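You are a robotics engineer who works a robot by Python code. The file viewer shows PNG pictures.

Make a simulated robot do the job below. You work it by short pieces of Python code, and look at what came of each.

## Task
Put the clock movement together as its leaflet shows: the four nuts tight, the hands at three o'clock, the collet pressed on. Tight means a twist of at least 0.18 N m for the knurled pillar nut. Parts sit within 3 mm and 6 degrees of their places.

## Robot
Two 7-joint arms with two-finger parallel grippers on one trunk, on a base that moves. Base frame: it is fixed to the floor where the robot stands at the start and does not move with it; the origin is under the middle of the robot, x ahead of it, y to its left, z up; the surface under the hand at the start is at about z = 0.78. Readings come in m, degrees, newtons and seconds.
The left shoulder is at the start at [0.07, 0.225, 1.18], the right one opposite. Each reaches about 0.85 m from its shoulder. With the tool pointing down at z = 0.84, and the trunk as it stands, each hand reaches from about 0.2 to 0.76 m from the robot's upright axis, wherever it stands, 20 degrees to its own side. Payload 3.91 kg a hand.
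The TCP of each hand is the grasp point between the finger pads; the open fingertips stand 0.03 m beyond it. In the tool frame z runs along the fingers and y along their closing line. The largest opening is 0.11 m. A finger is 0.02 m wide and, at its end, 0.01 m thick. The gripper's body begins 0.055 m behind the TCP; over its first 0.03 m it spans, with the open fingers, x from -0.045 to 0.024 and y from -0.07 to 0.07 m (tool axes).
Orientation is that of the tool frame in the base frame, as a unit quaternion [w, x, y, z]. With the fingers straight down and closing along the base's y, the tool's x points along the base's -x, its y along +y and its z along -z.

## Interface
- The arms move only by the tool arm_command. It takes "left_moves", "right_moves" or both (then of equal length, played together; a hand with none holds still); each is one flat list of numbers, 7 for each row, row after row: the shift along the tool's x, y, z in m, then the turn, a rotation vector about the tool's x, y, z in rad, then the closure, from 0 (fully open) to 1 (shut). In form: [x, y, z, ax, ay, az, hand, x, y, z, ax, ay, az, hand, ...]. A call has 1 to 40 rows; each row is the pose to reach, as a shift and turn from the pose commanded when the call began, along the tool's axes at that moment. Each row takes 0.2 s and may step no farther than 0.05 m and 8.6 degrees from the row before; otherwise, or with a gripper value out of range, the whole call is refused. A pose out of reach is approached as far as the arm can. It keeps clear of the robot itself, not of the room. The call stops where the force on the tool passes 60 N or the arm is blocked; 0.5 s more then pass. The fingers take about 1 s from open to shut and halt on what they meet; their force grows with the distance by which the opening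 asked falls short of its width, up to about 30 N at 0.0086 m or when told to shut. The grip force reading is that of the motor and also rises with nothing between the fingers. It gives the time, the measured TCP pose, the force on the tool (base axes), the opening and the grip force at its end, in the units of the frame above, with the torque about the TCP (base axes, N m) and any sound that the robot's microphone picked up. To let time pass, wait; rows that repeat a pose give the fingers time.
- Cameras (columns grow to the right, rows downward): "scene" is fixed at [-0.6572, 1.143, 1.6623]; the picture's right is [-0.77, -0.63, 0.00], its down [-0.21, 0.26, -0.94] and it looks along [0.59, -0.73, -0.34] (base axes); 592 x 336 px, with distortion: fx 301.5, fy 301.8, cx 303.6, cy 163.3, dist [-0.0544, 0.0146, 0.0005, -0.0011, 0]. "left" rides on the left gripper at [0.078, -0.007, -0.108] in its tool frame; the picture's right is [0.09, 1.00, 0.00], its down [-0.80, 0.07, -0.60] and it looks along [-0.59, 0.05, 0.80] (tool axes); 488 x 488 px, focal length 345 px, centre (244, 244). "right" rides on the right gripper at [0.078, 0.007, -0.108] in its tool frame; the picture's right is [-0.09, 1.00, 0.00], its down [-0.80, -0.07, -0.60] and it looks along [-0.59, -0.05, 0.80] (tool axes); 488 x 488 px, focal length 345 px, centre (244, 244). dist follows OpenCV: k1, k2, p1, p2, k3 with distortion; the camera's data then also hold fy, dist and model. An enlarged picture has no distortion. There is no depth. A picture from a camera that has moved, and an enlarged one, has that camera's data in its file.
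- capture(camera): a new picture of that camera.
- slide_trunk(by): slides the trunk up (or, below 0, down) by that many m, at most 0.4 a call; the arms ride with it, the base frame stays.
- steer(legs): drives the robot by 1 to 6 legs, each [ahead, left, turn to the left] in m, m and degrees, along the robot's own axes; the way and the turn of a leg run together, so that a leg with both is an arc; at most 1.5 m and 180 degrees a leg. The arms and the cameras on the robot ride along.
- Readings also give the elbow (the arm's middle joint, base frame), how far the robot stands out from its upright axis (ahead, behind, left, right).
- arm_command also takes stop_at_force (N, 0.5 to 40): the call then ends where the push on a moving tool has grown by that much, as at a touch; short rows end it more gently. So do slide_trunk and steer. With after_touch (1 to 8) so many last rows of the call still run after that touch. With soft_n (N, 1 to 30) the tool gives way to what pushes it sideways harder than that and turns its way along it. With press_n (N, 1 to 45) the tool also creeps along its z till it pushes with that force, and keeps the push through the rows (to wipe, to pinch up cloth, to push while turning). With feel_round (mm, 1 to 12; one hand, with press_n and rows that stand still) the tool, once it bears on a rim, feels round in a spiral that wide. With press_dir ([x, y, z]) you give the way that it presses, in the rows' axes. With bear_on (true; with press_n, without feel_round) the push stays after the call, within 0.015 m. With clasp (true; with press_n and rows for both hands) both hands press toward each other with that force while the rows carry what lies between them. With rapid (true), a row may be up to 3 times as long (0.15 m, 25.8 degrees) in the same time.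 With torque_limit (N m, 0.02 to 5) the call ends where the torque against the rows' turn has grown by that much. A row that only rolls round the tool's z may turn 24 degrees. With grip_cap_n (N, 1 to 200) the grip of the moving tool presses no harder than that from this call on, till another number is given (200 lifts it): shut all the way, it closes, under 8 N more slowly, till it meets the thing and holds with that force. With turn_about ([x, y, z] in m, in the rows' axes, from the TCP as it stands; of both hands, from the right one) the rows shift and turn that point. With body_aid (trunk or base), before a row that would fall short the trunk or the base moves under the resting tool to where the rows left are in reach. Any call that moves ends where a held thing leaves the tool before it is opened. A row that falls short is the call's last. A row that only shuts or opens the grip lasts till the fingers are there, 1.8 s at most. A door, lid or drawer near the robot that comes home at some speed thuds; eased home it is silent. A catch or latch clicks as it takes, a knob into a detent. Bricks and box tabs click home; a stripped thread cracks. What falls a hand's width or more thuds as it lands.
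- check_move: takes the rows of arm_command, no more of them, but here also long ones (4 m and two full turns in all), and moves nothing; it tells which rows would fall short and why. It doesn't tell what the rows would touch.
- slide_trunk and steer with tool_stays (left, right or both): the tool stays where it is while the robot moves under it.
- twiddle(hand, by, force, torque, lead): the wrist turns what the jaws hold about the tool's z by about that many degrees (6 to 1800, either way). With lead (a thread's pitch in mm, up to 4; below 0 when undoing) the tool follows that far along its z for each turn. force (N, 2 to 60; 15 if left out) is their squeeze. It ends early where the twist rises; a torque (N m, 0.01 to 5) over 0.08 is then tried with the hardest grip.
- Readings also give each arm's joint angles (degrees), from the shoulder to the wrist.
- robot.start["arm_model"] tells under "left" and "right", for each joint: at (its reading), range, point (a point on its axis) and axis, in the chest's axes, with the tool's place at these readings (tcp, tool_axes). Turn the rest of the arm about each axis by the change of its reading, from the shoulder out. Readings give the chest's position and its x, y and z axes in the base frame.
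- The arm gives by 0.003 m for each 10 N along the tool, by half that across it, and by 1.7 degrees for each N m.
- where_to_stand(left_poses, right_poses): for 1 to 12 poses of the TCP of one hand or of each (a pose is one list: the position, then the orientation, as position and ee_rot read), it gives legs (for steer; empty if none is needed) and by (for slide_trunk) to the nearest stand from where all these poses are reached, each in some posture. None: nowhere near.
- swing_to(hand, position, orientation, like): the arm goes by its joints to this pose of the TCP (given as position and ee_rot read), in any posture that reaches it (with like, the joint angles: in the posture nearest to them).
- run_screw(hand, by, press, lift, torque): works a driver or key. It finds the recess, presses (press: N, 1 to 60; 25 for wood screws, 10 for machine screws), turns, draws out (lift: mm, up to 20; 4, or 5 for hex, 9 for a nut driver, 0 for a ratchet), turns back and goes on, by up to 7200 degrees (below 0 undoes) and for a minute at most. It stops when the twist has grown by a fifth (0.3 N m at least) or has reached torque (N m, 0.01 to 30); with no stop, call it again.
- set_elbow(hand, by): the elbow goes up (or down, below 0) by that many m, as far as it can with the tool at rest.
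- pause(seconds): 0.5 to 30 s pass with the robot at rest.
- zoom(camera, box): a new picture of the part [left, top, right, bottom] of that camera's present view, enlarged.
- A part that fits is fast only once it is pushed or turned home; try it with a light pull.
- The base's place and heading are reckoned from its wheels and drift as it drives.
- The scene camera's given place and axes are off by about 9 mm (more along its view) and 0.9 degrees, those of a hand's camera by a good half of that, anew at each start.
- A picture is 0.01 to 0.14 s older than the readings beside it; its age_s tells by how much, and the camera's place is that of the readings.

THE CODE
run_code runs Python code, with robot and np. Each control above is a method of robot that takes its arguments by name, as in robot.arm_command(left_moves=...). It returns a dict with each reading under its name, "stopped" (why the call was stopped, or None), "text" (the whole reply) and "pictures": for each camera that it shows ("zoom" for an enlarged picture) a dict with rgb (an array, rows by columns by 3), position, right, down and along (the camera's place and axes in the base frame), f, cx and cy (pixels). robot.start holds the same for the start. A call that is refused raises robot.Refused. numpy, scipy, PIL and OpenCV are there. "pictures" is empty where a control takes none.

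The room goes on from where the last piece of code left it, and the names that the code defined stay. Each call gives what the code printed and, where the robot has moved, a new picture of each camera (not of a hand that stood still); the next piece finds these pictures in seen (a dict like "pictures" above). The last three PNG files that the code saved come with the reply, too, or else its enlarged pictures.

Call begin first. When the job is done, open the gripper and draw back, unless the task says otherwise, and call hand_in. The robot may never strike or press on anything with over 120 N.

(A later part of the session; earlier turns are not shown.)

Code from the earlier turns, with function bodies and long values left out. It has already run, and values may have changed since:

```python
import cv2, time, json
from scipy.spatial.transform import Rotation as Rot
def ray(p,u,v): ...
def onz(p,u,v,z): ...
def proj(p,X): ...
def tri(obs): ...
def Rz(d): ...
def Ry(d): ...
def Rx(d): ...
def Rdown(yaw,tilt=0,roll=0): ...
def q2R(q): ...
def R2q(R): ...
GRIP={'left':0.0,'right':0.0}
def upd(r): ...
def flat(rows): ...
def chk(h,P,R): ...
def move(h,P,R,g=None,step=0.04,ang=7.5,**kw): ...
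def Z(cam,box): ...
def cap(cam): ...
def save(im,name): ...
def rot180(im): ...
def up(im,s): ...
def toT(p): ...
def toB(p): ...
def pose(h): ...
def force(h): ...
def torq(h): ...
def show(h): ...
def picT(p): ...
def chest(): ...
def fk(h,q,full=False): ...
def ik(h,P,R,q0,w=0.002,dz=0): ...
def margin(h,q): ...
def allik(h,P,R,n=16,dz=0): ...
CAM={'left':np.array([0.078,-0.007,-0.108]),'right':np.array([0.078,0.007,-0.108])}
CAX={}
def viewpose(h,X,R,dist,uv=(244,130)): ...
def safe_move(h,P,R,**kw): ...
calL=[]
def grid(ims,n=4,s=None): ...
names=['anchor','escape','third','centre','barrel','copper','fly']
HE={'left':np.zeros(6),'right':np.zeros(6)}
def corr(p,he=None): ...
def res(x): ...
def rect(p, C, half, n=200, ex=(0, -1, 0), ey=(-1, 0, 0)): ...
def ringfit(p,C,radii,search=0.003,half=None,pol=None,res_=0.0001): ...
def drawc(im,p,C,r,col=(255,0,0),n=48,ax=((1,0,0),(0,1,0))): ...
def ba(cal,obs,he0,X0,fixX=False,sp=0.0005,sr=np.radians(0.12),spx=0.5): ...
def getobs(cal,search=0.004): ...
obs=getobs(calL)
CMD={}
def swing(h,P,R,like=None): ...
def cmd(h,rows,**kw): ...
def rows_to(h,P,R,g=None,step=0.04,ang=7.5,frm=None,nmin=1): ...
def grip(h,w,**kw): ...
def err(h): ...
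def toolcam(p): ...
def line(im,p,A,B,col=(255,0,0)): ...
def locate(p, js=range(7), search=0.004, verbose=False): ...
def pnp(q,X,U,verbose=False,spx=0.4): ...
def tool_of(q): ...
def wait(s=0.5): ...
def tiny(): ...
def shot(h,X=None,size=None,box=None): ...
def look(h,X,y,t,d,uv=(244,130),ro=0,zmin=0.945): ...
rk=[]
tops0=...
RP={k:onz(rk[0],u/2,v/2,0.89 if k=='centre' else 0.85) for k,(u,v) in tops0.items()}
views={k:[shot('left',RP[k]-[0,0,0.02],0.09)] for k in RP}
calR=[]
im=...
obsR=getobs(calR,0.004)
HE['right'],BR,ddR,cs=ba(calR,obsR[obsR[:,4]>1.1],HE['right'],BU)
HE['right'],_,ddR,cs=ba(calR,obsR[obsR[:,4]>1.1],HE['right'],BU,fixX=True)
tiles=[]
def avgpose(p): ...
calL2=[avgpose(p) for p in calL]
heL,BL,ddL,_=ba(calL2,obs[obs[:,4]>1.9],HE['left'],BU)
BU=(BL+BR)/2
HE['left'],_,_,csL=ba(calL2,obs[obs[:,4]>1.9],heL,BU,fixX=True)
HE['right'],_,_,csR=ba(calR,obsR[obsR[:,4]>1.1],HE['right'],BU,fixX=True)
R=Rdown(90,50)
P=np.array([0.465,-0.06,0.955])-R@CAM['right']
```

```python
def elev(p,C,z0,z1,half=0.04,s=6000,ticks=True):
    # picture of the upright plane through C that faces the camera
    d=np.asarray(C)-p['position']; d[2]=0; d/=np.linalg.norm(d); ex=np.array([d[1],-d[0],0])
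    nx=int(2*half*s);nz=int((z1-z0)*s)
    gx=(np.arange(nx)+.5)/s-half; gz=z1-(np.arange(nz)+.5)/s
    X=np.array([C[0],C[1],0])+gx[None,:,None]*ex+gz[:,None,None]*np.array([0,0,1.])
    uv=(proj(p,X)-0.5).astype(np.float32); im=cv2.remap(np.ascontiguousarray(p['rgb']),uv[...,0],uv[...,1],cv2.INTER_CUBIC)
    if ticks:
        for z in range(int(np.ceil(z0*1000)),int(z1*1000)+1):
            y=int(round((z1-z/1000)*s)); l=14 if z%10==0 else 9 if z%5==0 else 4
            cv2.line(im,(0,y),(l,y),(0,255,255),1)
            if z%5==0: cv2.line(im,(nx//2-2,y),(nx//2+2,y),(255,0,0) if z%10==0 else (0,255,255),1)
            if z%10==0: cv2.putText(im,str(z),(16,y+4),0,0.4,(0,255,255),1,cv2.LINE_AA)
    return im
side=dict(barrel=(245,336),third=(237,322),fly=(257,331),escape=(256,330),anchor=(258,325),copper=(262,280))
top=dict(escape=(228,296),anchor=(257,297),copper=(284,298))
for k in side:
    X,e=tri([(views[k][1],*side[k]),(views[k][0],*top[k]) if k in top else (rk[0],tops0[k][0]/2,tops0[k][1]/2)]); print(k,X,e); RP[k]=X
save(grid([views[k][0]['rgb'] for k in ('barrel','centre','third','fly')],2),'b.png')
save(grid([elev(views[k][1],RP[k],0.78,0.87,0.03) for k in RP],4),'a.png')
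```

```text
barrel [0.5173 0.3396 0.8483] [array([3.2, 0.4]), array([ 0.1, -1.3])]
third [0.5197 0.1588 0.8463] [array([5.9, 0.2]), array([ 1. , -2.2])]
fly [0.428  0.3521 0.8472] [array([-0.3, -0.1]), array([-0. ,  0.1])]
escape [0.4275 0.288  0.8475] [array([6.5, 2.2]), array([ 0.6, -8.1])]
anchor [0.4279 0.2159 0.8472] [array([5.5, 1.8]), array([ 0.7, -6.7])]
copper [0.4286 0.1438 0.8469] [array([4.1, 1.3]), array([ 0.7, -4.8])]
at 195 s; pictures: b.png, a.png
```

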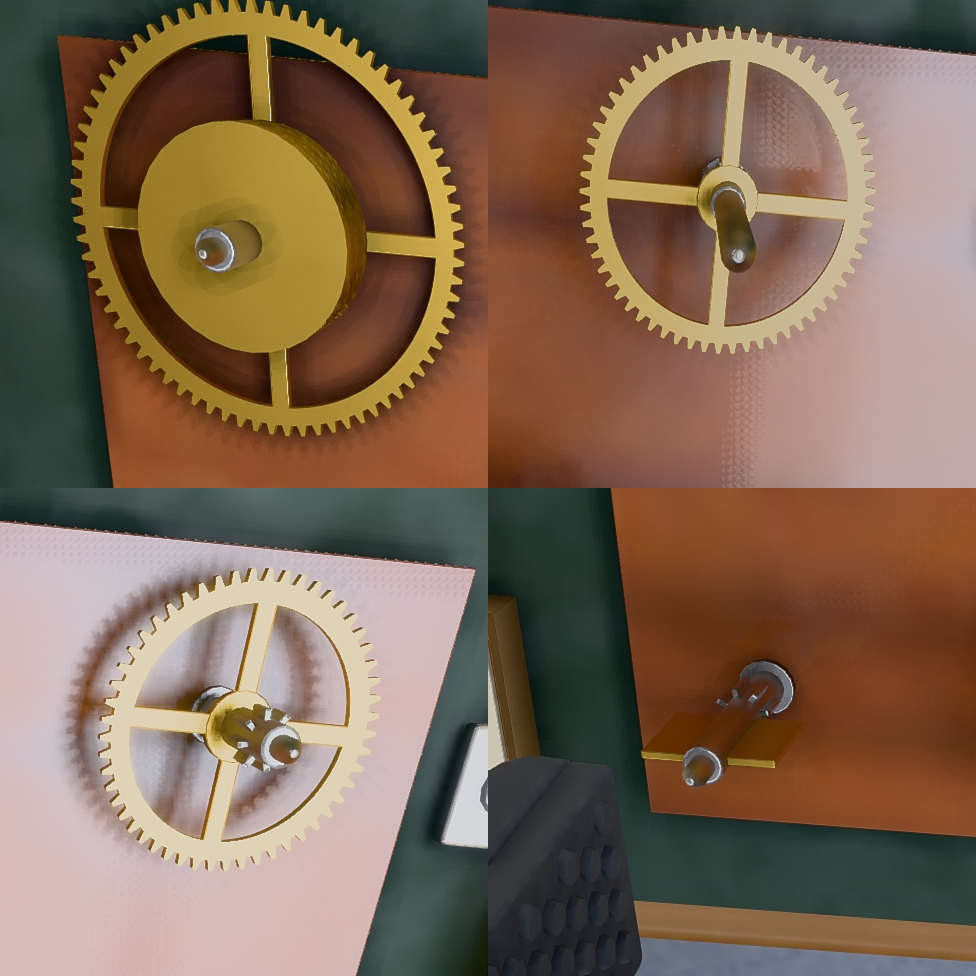

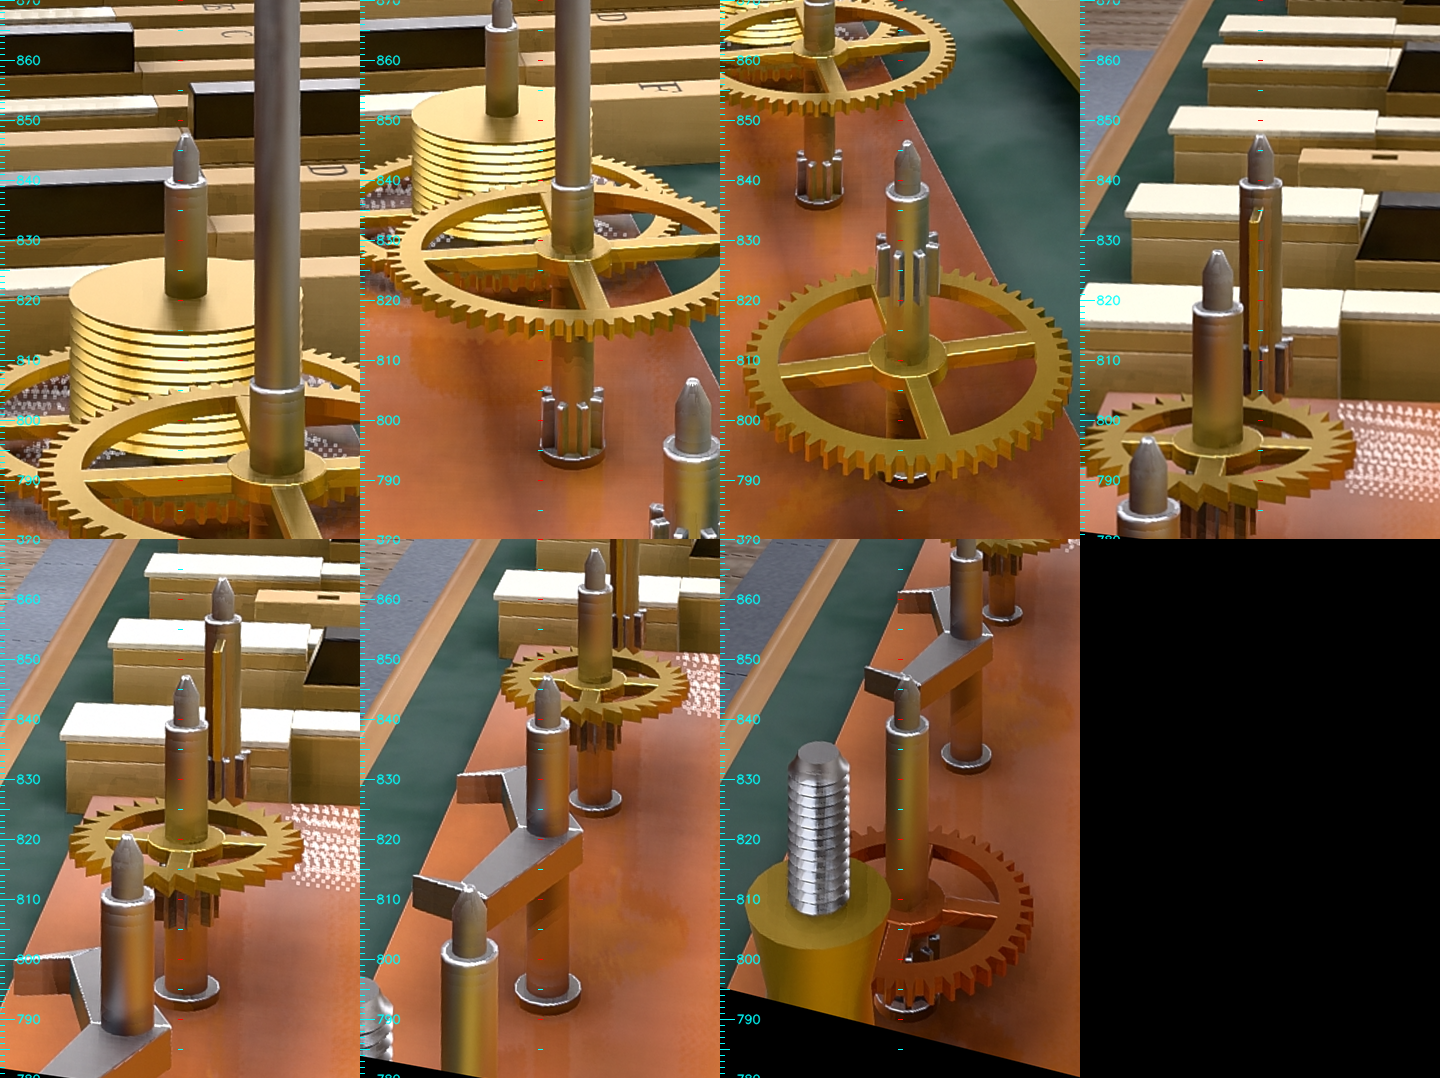

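```python
def gridlines(im,half,step=0.005):
    im=im.copy();n=im.shape[0]
    for k in range(-int(half/step),int(half/step)+1):
        c=int(round(n/2+k*step/half*n/2-0.5))
        for m in range(-int(half/step),int(half/step)+1):
            d=int(round(n/2+m*step/half*n/2-0.5)); cv2.circle(im,(c,d),1,(255,0,0) if (k==0 or m==0) else (0,255,255),-1)
    return im
PI=np.array([[0.583,0.052,0.888],[0.584,-0.052,0.888],[0.436,0.052,0.888],[0.437,-0.052,0.888]])
tiles=[]
for X in PI:
    n=0
    for q in csL+csR:
        uv=proj(q,X)
        if uv.min()>25 and uv.max()<463 and n<6: tiles.append(gridlines(rect(q,X,0.02,200),0.02)); n+=1
    while n<6: tiles.append(np.zeros((200,200,3),np.uint8)); n+=1
save(grid(tiles,6),'a.png')
```

```text
at 195 s; pictures: a.png
```

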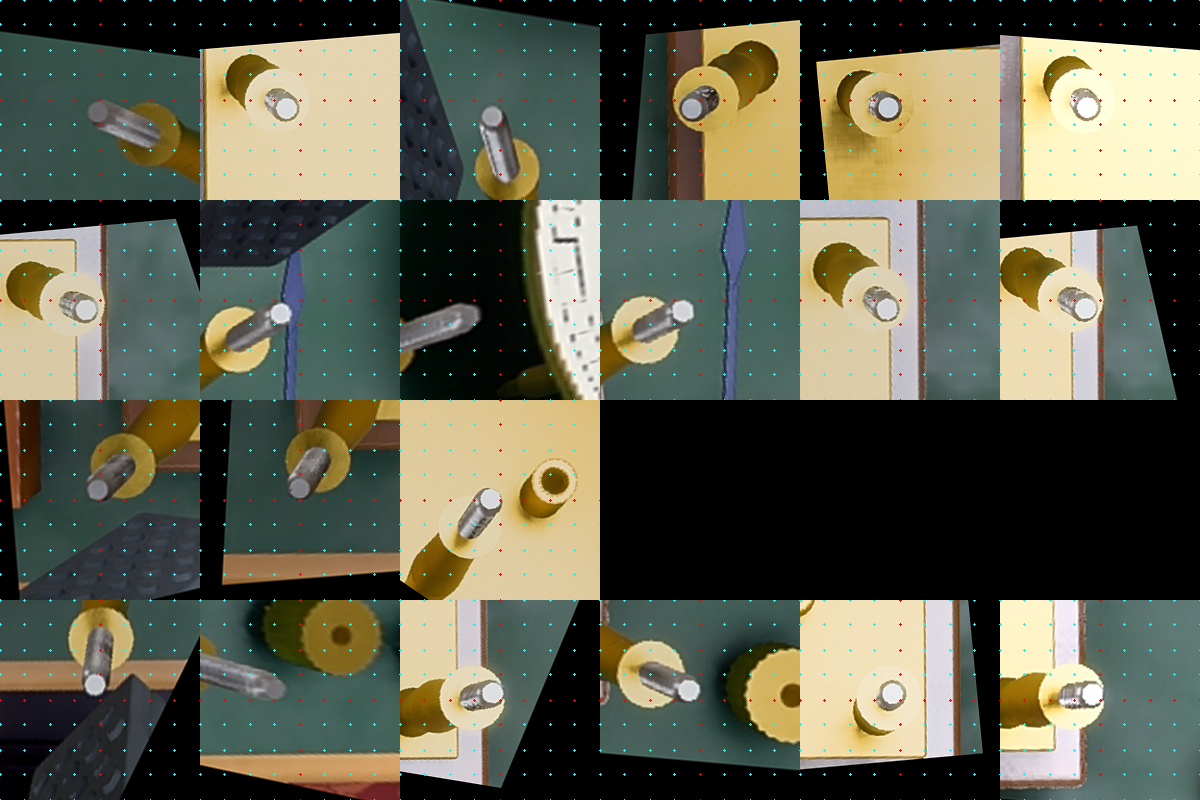

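```python
def unrect(p,C,half,n,x,y):
    X=np.asarray(C)+np.array([-(y-n/2),-(x-n/2),0])*2*half/n; return (p,*proj(p,X))
tp=[[(97,110),(287,108),(492,116),(691,107),(888,106),(1087,107)],[(85,309),(281,314),None,(682,311),(887,309),(1085,309)],[(98,490),(299,487),(489,499)],[(94,685),(273,689),(492,692),(688,690),(891,693),(1092,692)]]
sh=[[(149,134),(277,100),(507,172),(706,98),(881,103),(1082,100)],[(71,304),(237,340),None,(646,329),(875,299),(1071,298)],[(123,465),(318,460),(471,526)],[(101,637),None,(472,698),(651,674),(888,700),(1072,696)]]
PT=[];PS=[]
for i,X in enumerate(PI):
    qs=[q for q in csL+csR if proj(q,X).min()>25 and proj(q,X).max()<463][:6]
    for src,dst in((tp,PT),(sh,PS)):
        Y,e=tri([unrect(q,X,0.02,200,c[0]%200+.5,c[1]%200+.5) for q,c in zip(qs,src[i]) if c]); dst.append(Y); print(i,Y,np.abs(e).max())
PT=np.array(PT);PS=np.array(PS)
for k,(u,v) in dict(barrel=(202,254),third=(295,750-488),fly=(690-488,780-488)).items():
    X,e=tri([(views[k][1],*side[k]),(views[k][0],u,v)]); print(k,X,e); RP[k]=X
# right hand: back to a side-view stand by the movement
R=Rdown(90,45); safe_move('right',np.array([0.47,-0.26,0.97])-R@CAM['right'],R); show('right')
swing('left',[0.47,0.36,1.02],Rdown(180))
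grip('left',0.024)
safe_move('left',[RP['barrel'][0],RP['barrel'][1],0.93],Rdown(180)); wait(0.6); show('left')
```

```text
0 [0.5814 0.0541 0.886 ] 1.3
0 [0.5813 0.0542 0.8713] 1.1
1 [ 0.5819 -0.0496  0.8862] 0.7
1 [ 0.5821 -0.0496  0.8722] 1.2
2 [0.4372 0.0531 0.8854] 0.8
2 [0.4373 0.0529 0.8718] 0.7
3 [ 0.4384 -0.0508  0.8857] 1.8
3 [ 0.4383 -0.0511  0.8715] 2.4
barrel [0.5169 0.342  0.8478] [array([6.4, 0.8]), array([ 0.9, -8.3])]
third [0.5192 0.1563 0.8475] [array([5.8, 0.2]), array([ 3.2, -6.8])]
fly [0.4267 0.3541 0.8472] [array([5.4, 1.8]), array([ 0.2, -6.7])]
right p [ 0.4761 -0.1291  0.9484] ytr [90.05 45.19 -0.02] F [-0.2  0.1  0. ] T [-0.01  0.01 -0.01] w 0.1097 gf 0.2 q [98.5, 62.6, -108.8, 106.4, -42.4, 32.1, 53.9]
left p [0.5174 0.343  0.9301] ytr [179.82   0.01   0.11] F [ 0.2 -0.1  0.5] T [ 0.01  0.02 -0.02] w 0.0238 gf 0.1 q [122.2, 47.7, -134.3, 91.9, -70.2, 19.5, -50.8]
at 201 s; pictures: scene, right, left
```

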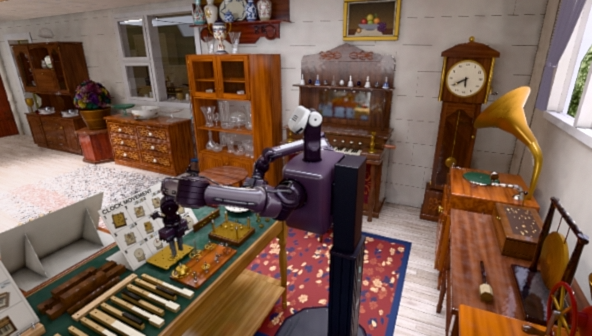

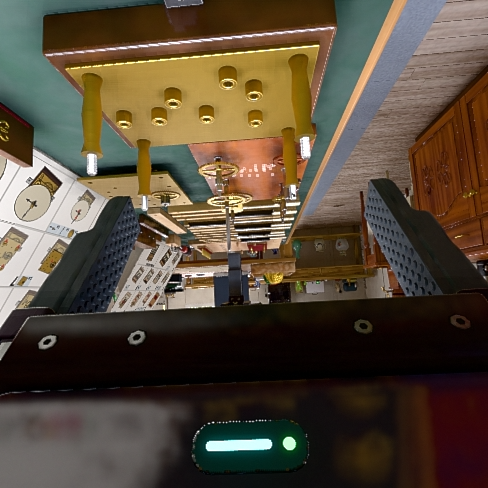

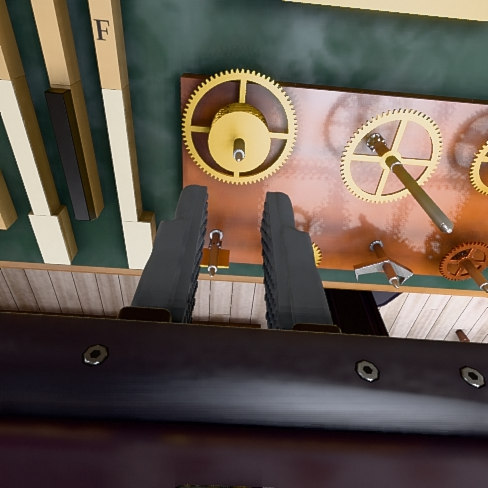

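```python
def obs_pose(h,C,yaw,tilt):
    R=Rdown(yaw,tilt); return safe_move(h,np.array(C)-R@CAM[h],R)
obs_pose('right',[0.50,-0.35,0.94],90,50); show('right')
ZS=0.8388 # arbor shoulder on the rack
def hover(k,z=0.883,yaw=180):
    safe_move('left',[RP[k][0],RP[k][1],z],Rdown(yaw),step=0.02); wait(0.6)
    C=np.array([RP[k][0],RP[k][1],ZS]); p=shot('left',C,0.035)
    X,sc=ringfit(p,C,[0.0034],0.003,pol=[-1]); print('shoulder at',X,(X-C)*1000,sc)
    im=p['rgb'].copy(); drawc(im,p,C,0.0035); drawc(im,p,X,0.0035,(0,255,0)); drawc(im,p,[X[0],X[1],0.8473],0.0006,(0,255,0))
    save(np.hstack([p['rgb'],im]),'a.png'); return X,p
X,p=hover('barrel')
```

```text
right p [ 0.5074 -0.219   0.9278] ytr [90.02 49.6   0.22] F [ 0.2 -0.5  0.2] T [ 0.04 -0.   -0.01] w 0.1097 gf 0.0 q [96.4, 65.0, -111.6, 91.1, -45.1, 46.2, 38.9]
shoulder at [0.5154 0.3412 0.8388] [-1.5 -0.8  0. ] 2.0033590356692104
at 204 s; pictures: scene, right, left, a.png
```

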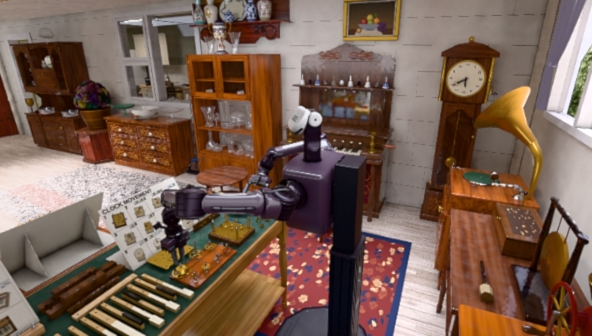

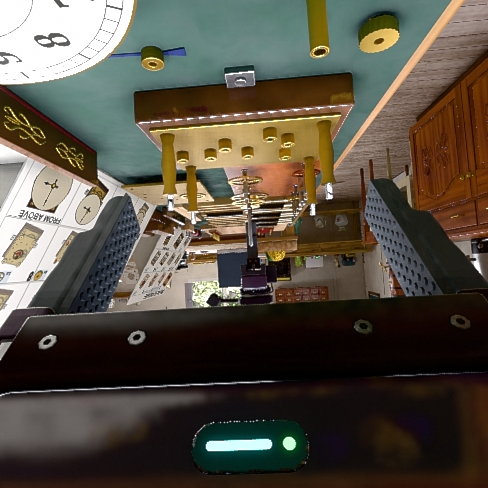

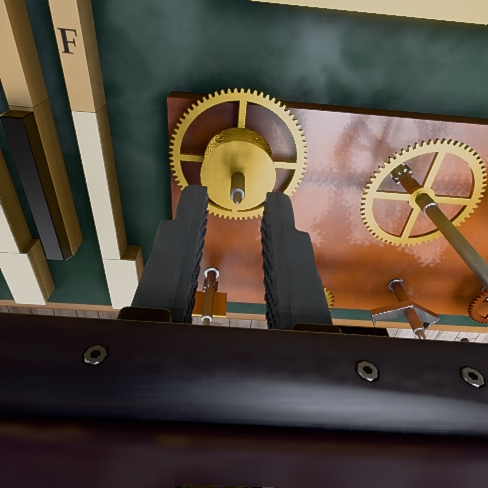

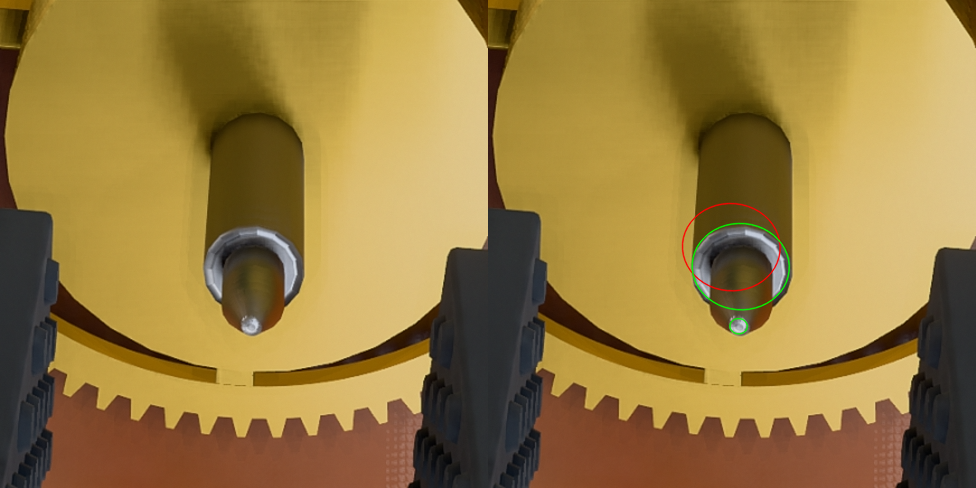

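```python
RP['barrel'][:2]=X[:2]
grip('left',0.016)
move('left',[X[0],X[1],0.858],Rdown(180),step=0.008); wait(0.5); show('left')
r=move('left',[X[0],X[1],0.846],Rdown(180),step=0.001,stop_at_force=2.0); print(r['text'][:900]); show('left')
wait(0.7); show('left')
p=shot('left',[X[0],X[1],0.83],0.05); q=shot('right',[X[0],X[1],0.84],0.1)
save(np.hstack([p['rgb'],rot180(q['rgb'])]),'a.png')
```

```text
left p [0.5156 0.3414 0.8569] ytr [179.82   0.01   0.11] F [ 0.3  0.1 -0.1] T [ 0.02 -0.01 -0.02] w 0.0158 gf 0.0 q [107.2, 50.1, -125.6, 88.9, -68.1, 10.6, -52.7]
STOPPED: stopped in row 10 (left hand): the force on the tool changed by as much as was asked; the commanded pose now lies on the row's line, as far along as the tool got
time_s: 208.9
left_position: [0.393, 0.69, 0.8517]
left_ee_rot: [0.001, 0.992, 0.129, 0.0]
left_wrist_force: [0.3, 0.4, 1.0]
left_torque: [0.01, 0.0, 0.0]
left_width: 0.0158
left_grasp_force: 0.0
left_joint angles: [106.2, 50.1, -125.7, 88.5, -67.4, 10.2, -52.9]
left_elbow: [0.1286, 0.7235, 1.227]
right_position: [0.5298, 0.1459, 0.9281]
right_ee_rot: [-0.254, 0.72, -0.553, -0.334]
right_wrist_force: [0.3, 0.4, 0.2]
right_torque: [-0.03, 0.02, 0.0]
right_width: 0.1097
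right_grasp_force: 0.0
right_joint angles: [96.6, 65.1, -111.5, 91.2, -45.3, 46.1, 39.0]
right_elbow: [0.3169, -0.1936, 1.1876]
left joints allow a turn about the tool's z of: [120.0, -230.0]
trunk travel left (down, up): [-0.674, 0.266]
robot x, y, heading: [-0.0168, 0.2262, 15.1]
stands out: [0.619, 0.265, 0.541, 0.542]
chest position: [-0.0167, 0.242, 1.1792]
chest axes: [[0.9658, 0.2592, -0.0043], [-0.2593, 0.9657, -0.0
left p [0.5159 0.3419 0.8517] ytr [179.82   0.01   0.11] F [0.4 0.3 1. ] T [ 0.01 -0.    0.  ] w 0.0158 gf 0.0 q [106.2, 50.1, -125.7, 88.5, -67.4, 10.2, -52.9]
left p [0.5159 0.342  0.8518] ytr [179.82   0.01   0.11] F [0.1 1.  0.2] T [-0.02 -0.03  0.03] w 0.0158 gf 0.0 q [106.2, 50.1, -125.7, 88.5, -67.4, 10.2, -52.9]
at 210 s; pictures: scene, left, a.png
```

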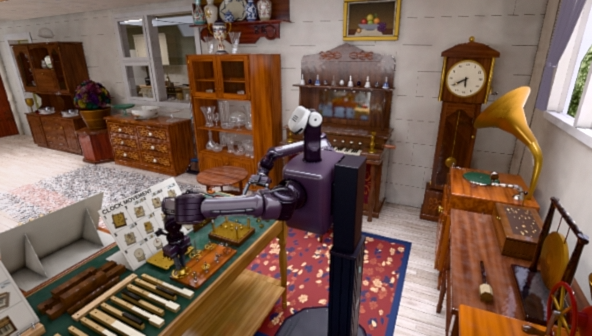

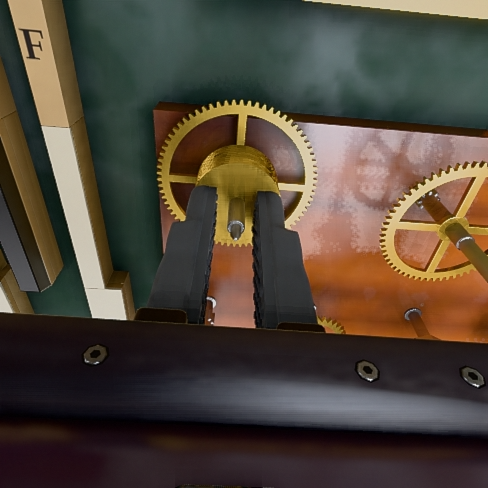

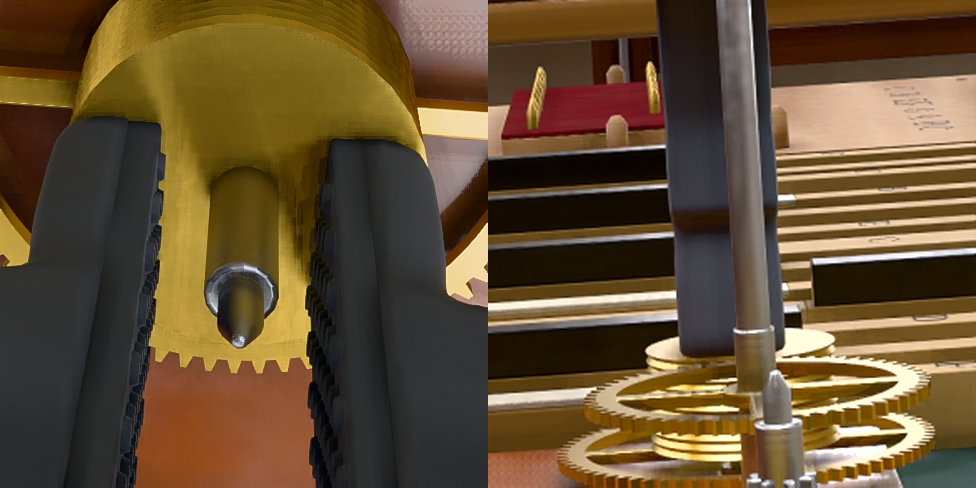

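```python
import re
def cmd(h,rows,**kw):
    p0,Rc=CMD.get(h) or pose(h)
    r=robot.arm_command(**{h+'_moves':flat(rows)},**kw); upd(r); GRIP[h]=rows[-1][6]
    l=np.array(rows[-1],float)
    CMD[h]=(p0+Rc@l[:3],Rc@Rot.from_rotvec(l[3:6]).as_matrix())
    if r['stopped']:
        print('STOPPED:',r['stopped'][:160]); P,R=pose(h)
        if "row's line" in r['stopped'] and np.linalg.norm(l[:3])>1e-5 and np.linalg.norm(l[3:6])<1e-3:
            d=Rc@l[:3]/np.linalg.norm(l[:3]); CMD[h]=(p0+d*((P-p0)@d),Rc)
        else: CMD[h]=(P,R)
    if any(k in kw for k in('press_n','soft_n','turn_about')) or np.linalg.norm(CMD[h][0]-pose(h)[0])>0.012: CMD[h]=pose(h)
    for ln in r['text'].split('\n'):
        if any(w in ln.lower() for w in('sound','heard','click','thud','short','crack','left the','microphone')): print('>>',ln)
    return r
def rel(h,d,dyaw=0,**kw):
    P,R=CMD[h]; return move(h,P+np.array(d,float),Rz(dyaw)@R,**kw)
CMD['left']=(np.array([X[0],X[1],0.8515]),Rdown(180))
rel('left',[0,0,0.001]); 
grip('left',0.0,grip_cap_n=22); wait(0.5); show('left')
rel('left',[0,0,0.02],step=0.003,stop_at_force=8); wait(0.6); show('left')
p=shot('left',[X[0],X[1],0.84],0.1); q=shot('right',[X[0],X[1],0.84],0.1)
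save(np.hstack([p['rgb'],rot180(q['rgb'])]),'a.png')
```

```text
left p [0.5146 0.3428 0.8521] ytr [179.82   0.14   0.21] F [-1.6 -0.3 -0.9] T [ 0.02  0.07 -0.04] w 0.0062 gf 26.5 q [106.2, 50.0, -125.6, 88.3, -67.6, 10.5, -53.1]
left p [0.5165 0.3406 0.8709] ytr [179.82   0.14   0.21] F [ 0.2  0.7 -2.2] T [-0.01 -0.02  0.  ] w 0.0062 gf 25.7 q [108.6, 50.8, -124.7, 89.6, -70.2, 11.2, -53.0]
at 214 s; pictures: scene, left, a.png
```

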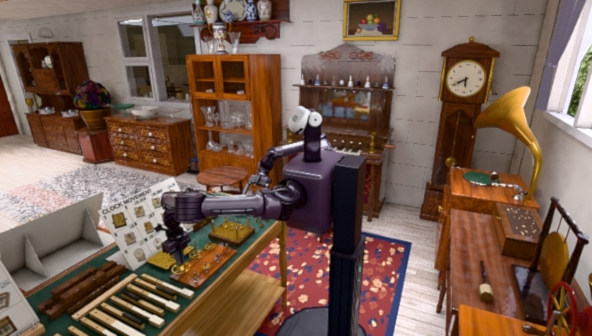

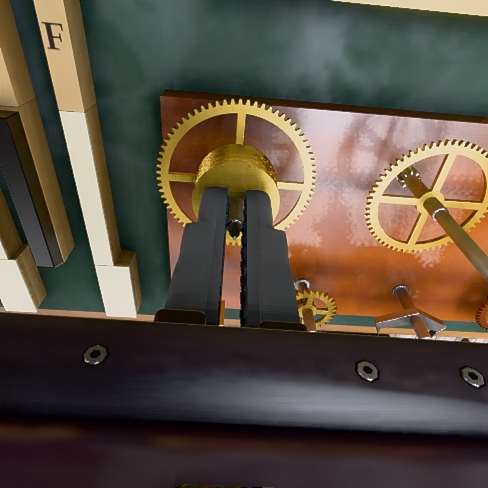

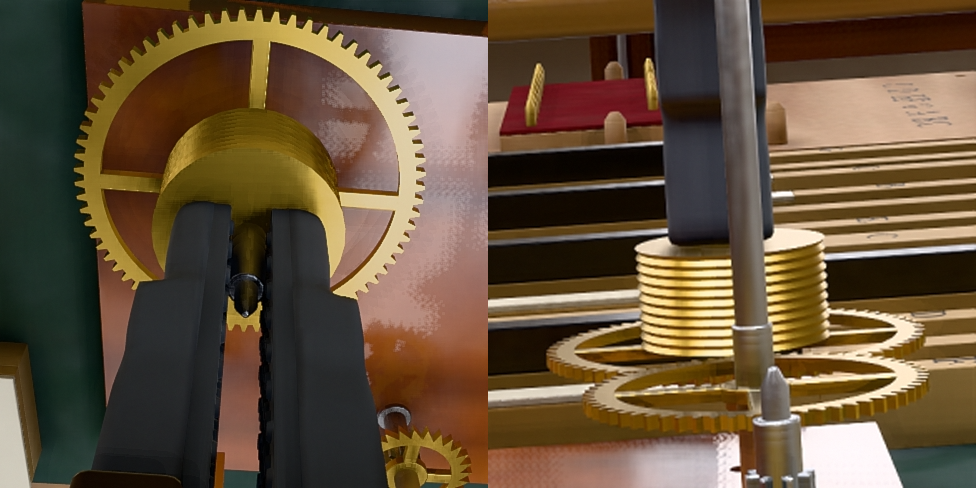

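```python
BP=dict(zip(names,BU)); YAW=0.36
rel('left',[0,0,0.995-CMD['left'][0][2]],step=0.02)
B=BP['barrel']
safe_move('left',[B[0],B[1],0.995],Rdown(180),step=0.025)
move('left',[B[0],B[1],0.96],Rdown(180),step=0.015); wait(0.6); show('left')
q=shot('right',[B[0],B[1],0.915],0.1); P=CMD['left'][0]
save(elev(q,P,0.875,0.965,0.045,s=8000),'a.png')
```

```text
left p [0.4695 0.0142 0.9596] ytr [179.82   0.16   0.33] F [-0.3 -0.3 -2.2] T [-0.03  0.05 -0.02] w 0.0062 gf 26.1 q [117.5, 8.6, -115.9, 93.6, -67.5, 25.5, -6.5]
at 222 s; pictures: scene, left, a.png
```

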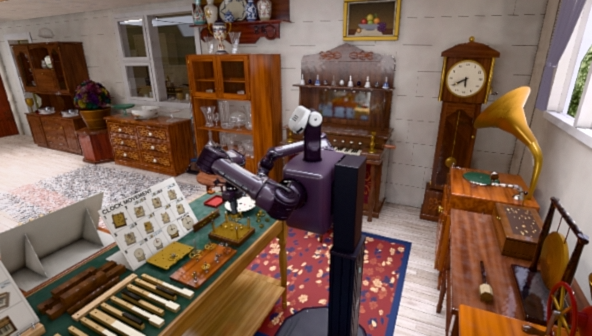

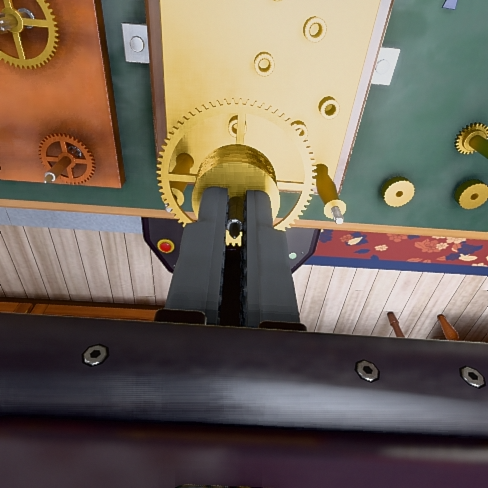

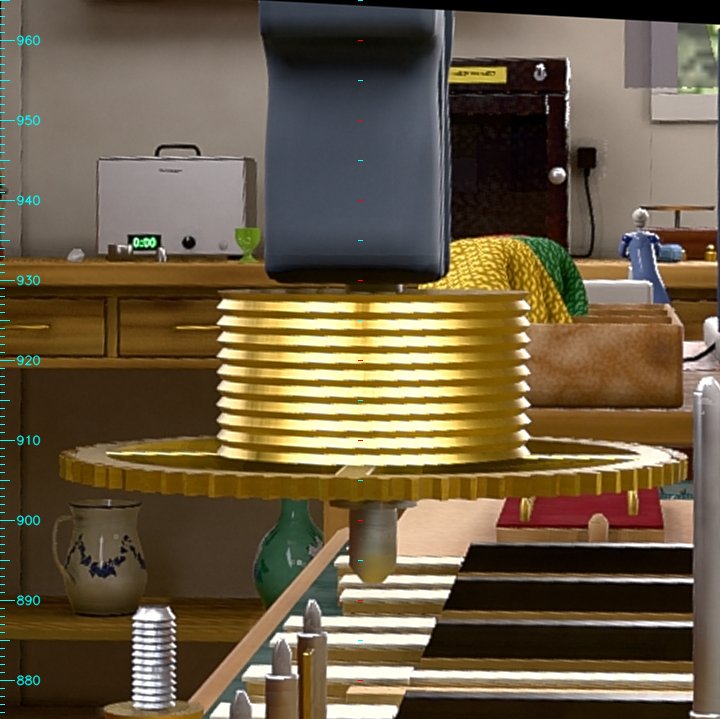

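```python
def locate(p,js=range(7),search=0.003,verbose=True,thr=1.5):
    U=[];X=[]
    for j in js:
        uv=proj(p,BU[j])
        if uv.min()<25 or uv.max()>463: continue
        C,sc=ringfit(p,BU[j],[0.0064,0.0039],search,pol=[-1,1])
        if sc>thr: U.append(proj(p,C));X.append(BU[j])
    return pnp(p,np.array(X),np.array(U),verbose)
move('left',[B[0]-0.0018,B[1],0.8243+0.068+0.003],Rdown(180),step=0.01,stop_at_force=3); wait(0.7); show('left')
p=shot('left',[0.52,0,0.83],0.15); pl=locate(p,js=[0,1,2,3,5,6]); print('tool',tool_of(pl)[0],CMD['left'][0])
q=shot('right',[B[0],B[1],0.83],0.07)
save(np.hstack([elev(q,B,0.81,0.871,0.03,s=8000),p['rgb']]),'a.png')
```

```text
left p [0.4678 0.0156 0.8957] ytr [179.82   0.16   0.33] F [ 0.4 -0.  -2.3] T [-0.   -0.01 -0.04] w 0.0062 gf 25.8 q [110.1, 7.6, -119.1, 92.6, -63.4, 18.6, -6.0]
pnp 3 [ 0.25  0.11 -0.65] [ 0.02 -0.   -0.01] rms 0.17
tool [0.4678 0.0153 0.8949] [0.4671 0.0155 0.8953]
Traceback (most recent call last):
  File "code37", line 13, in <module>
    save(np.hstack([elev(q,B,0.81,0.871,0.03,s=8000),p['rgb']]),'a.png')
         ~~~~~~~~~^^^^^^^^^^^^^^^^^^^^^^^^^^^^^^^^^^^^^^^^^^^^^
ValueError: all the input array dimensions except for the concatenation axis must match exactly, but along dimension 0, the array at index 0 has size 487 and the array at index 1 has size 488
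at 225 s; pictures: scene, left, 417_zoom.png, 418_zoom.png
```

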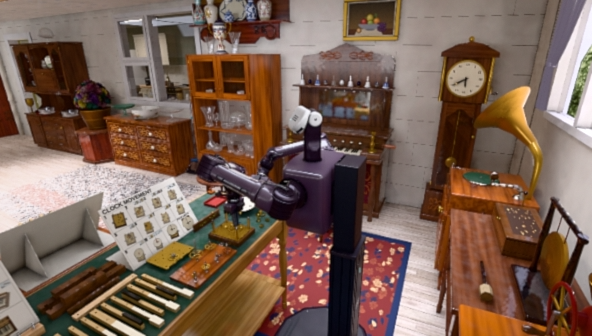

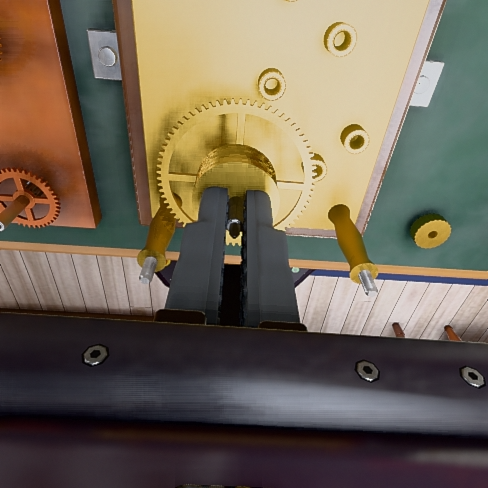

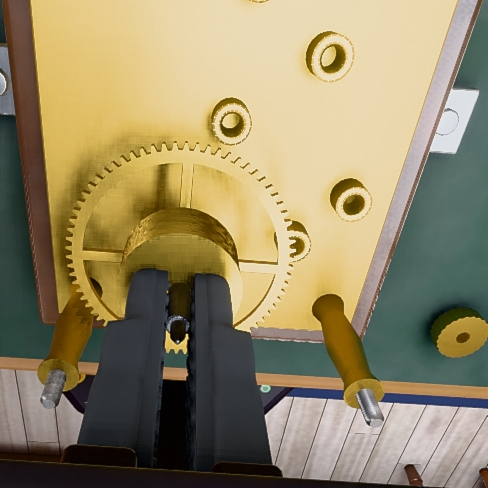

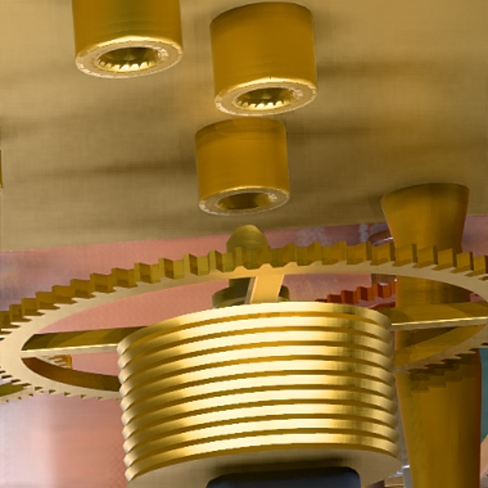

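```python
def hs(*ims):
    H=max(i.shape[0] for i in ims); return np.hstack([np.pad(i,((0,H-i.shape[0]),(0,0),(0,0))) for i in ims])
r=rel('left',[0,0,-0.016],step=0.001,stop_at_force=4.5); show('left'); wait(0.7); show('left'); print(CMD['left'][0],'seat at',0.8243+0.058)
q=shot('right',[B[0],B[1],0.84],0.09)
save(elev(q,B,0.80,0.885,0.045,s=8000),'a.png')
```

```text
STOPPED: stopped in row 17 (left hand): the force on the tool changed by as much as was asked; the commanded pose now lies on the row's line, as far along as the tool go
left p [0.4678 0.0152 0.8805] ytr [179.82   0.14   0.21] F [-0.2 -0.4 -1.6] T [ 0.02 -0.01  0.  ] w 0.0062 gf 25.8 q [108.5, 7.2, -119.8, 92.0, -62.6, 17.3, -6.2]
left p [0.4678 0.0153 0.8805] ytr [179.82   0.14   0.21] F [-0.1 -0.3 -1.1] T [ 0.02 -0.03  0.01] w 0.0062 gf 26.1 q [108.5, 7.2, -119.8, 92.0, -62.6, 17.2, -6.1]
[0.4671 0.0155 0.8805] seat at 0.8823000000000001
at 230 s; pictures: scene, left, a.png
```

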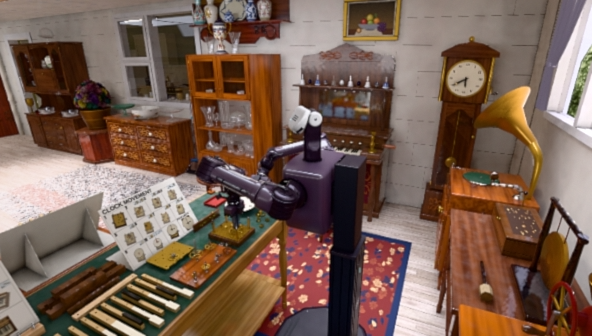

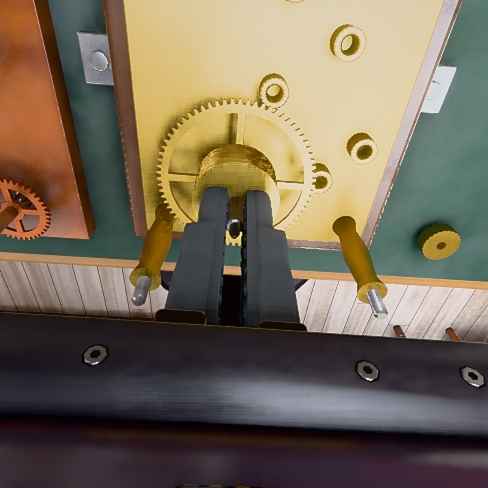

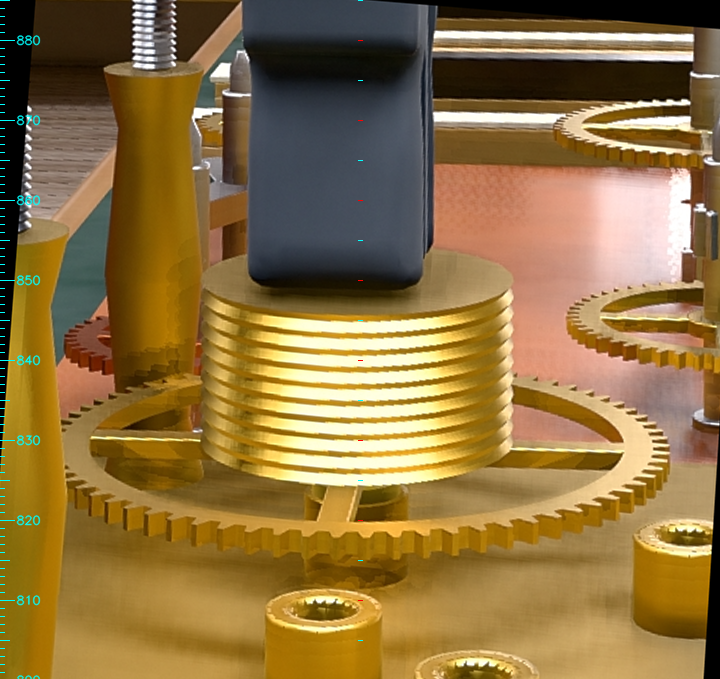

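```python
grip('left',0.016); wait(0.4); show('left')
rel('left',[0,0,0.035],step=0.005); wait(0.6)
C=np.array([B[0],B[1],0.868]); p=shot('left',[0.5,0,0.84],0.15); pl=locate(p,js=[0,1,2,3,6]); im=p['rgb'].copy(); drawc(im,pl,C,0.0035); drawc(im,pl,[B[0],B[1],0.829],0.0392)
q=shot('right',[B[0],B[1],0.85],0.09)
save(hs(elev(q,B,0.80,0.885,0.045,s=6000),im),'a.png')
rel('left',[0,0,0.07],step=0.02); grip('left',0.08); wait(0.5)
P,R=pose('left'); fl=[shot('left',P+R@[0,s_*0.04,0.025],0.035) for s_ in(-1,1)]
P,R=pose('right'); grip('right',0.08); fr=[shot('right',P+R@[0,s_*0.04,0.025],0.035) for s_ in(-1,1)]; grip('right',0.11)
tiles=[]
for p,s_ in zip(fl+fr,(-1,1,-1,1)):
    tiles.append(gridlines(rect(toolcam(p),[0,s_*p['w']/2,0.02],0.02,400,ex=(1,0,0),ey=(0,0,1)),0.02))
save(np.vstack([hs(*tiles),hs(*[cv2.resize(p['rgb'],(400,400)) for p in fl+fr])]),'b.png')
```

```text
Traceback (most recent call last):
  File "code39", line 2, in <module>
    grip('left',0.016); wait(0.4); show('left')
                        ~~~~^^^^^
  File "code23", line 2, in wait
    def wait(s=0.5): return upd(robot.pause(seconds=s))
                                ~~~~~~~~~~~^^^^^^^^^^^
Refused: 0.4 is not a number from 0.5 to 30
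at 231 s; pictures: scene, left
```

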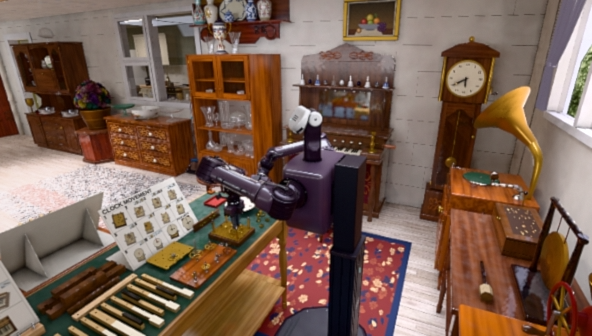

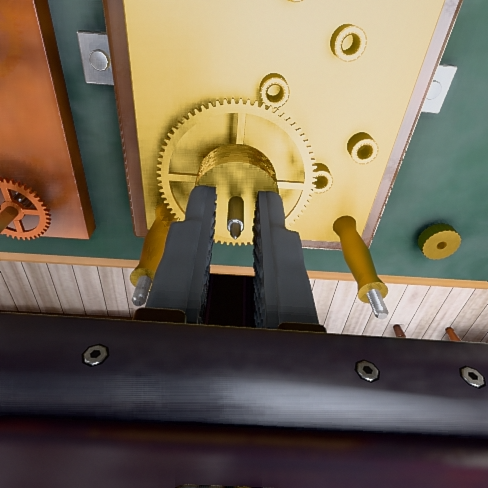

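```python
def wait(s=0.5): return upd(robot.pause(seconds=max(0.5,s)))
rel('left',[0,0,0.035],step=0.005); wait(0.6)
C=np.array([B[0],B[1],0.868]); p=shot('left',[0.5,0,0.84],0.15); pl=locate(p,js=[0,1,2,3,6]); im=p['rgb'].copy(); drawc(im,pl,C,0.0035); drawc(im,pl,[B[0],B[1],0.829],0.0392)
q=shot('right',[B[0],B[1],0.85],0.09)
save(hs(elev(q,B,0.80,0.885,0.045,s=6000),im),'a.png')
rel('left',[0,0,0.07],step=0.02); grip('left',0.08); wait(0.5)
P,R=pose('left'); fl=[shot('left',P+R@[0,s_*0.04,0.025],0.035) for s_ in(-1,1)]
P,R=pose('right'); grip('right',0.08); fr=[shot('right',P+R@[0,s_*0.04,0.025],0.035) for s_ in(-1,1)]; grip('right',0.11)
tiles=[]
for p,s_ in zip(fl+fr,(-1,1,-1,1)):
    tiles.append(gridlines(rect(toolcam(p),[0,s_*p['w']/2,0.02],0.02,400,ex=(1,0,0),ey=(0,0,1)),0.02))
save(np.vstack([hs(*tiles),hs(*[cv2.resize(p['rgb'],(400,400)) for p in fl+fr])]),'b.png')
```

```text
pnp 3 [-0.16 -0.01 -0.26] [0.02 0.   0.02] rms 0.19
at 238 s; pictures: scene, left, a.png, b.png
```

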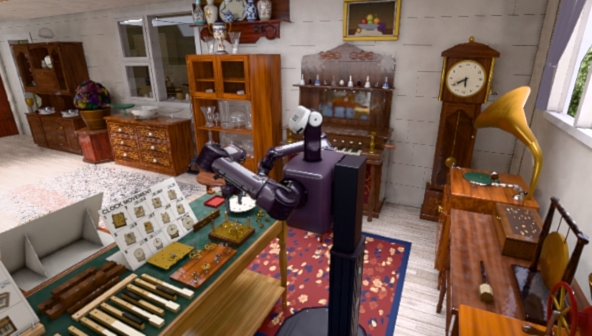

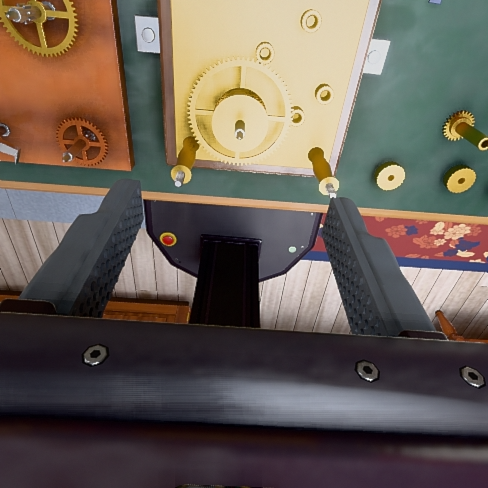

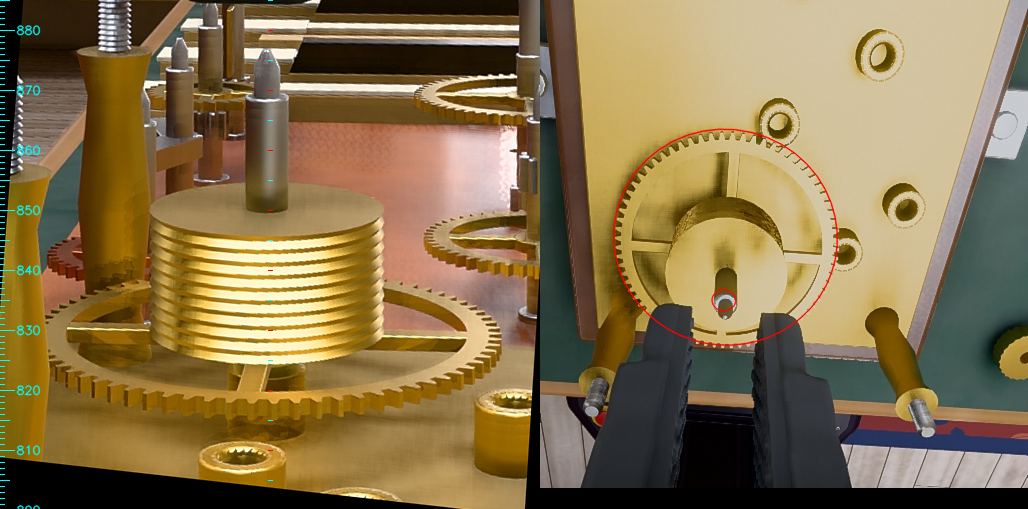

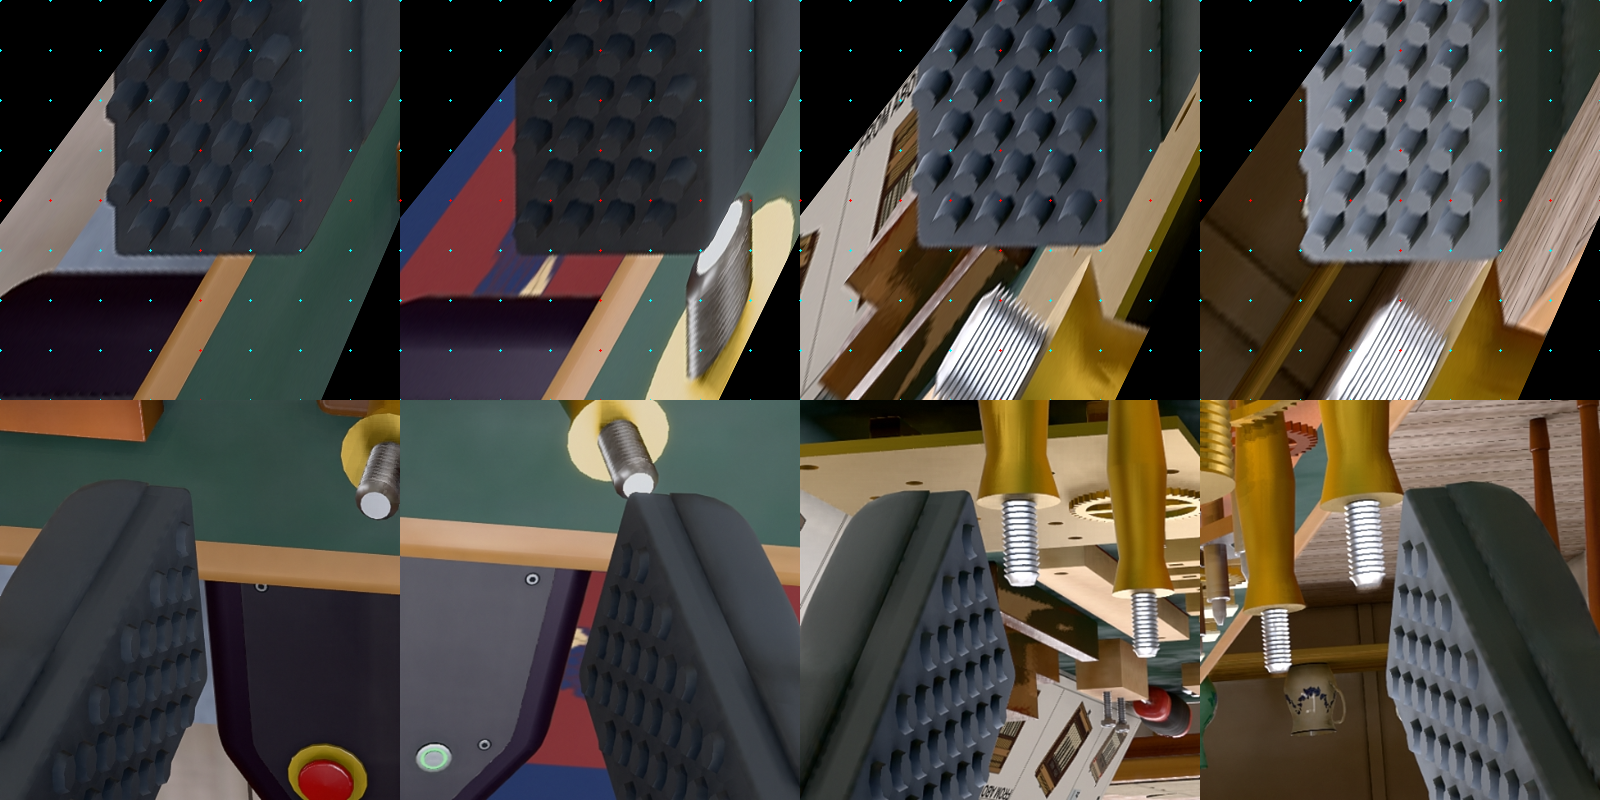

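```python
ZT=0.995
def goto(h,xy,yaw,z,zt=None,w=None):
    zt=zt or ZT; P,R=CMD[h]
    if P[2]<zt-0.001: move(h,[P[0],P[1],zt],R,step=0.02)
    if w is not None: grip(h,w)
    r=safe_move(h,[xy[0],xy[1],max(zt,z)],Rdown(yaw),step=0.025)
    assert r is not None
    if z<zt: move(h,[xy[0],xy[1],z],Rdown(yaw),step=0.015)
    wait(0.6)
goto('left',RP['third'],180,0.93,w=0.022)
X,p=hover('third'); show('left')
q=shot('right',[X[0],X[1],0.84],0.08); save(elev(q,X,0.80,0.875,0.03,s=6000),'b.png')
```

```text
shoulder at [0.5178 0.1568 0.8388] [-1.4  0.5  0. ] 2.1117158608194493
left p [0.519  0.1567 0.8839] ytr [179.82   0.11  -0.01] F [ 0.5  0.2 -1.4] T [ 0.    0.   -0.01] w 0.022 gf 0.1 q [110.1, 25.4, -124.9, 91.5, -64.3, 17.0, -25.7]
at 248 s; pictures: scene, left, a.png, b.png
```

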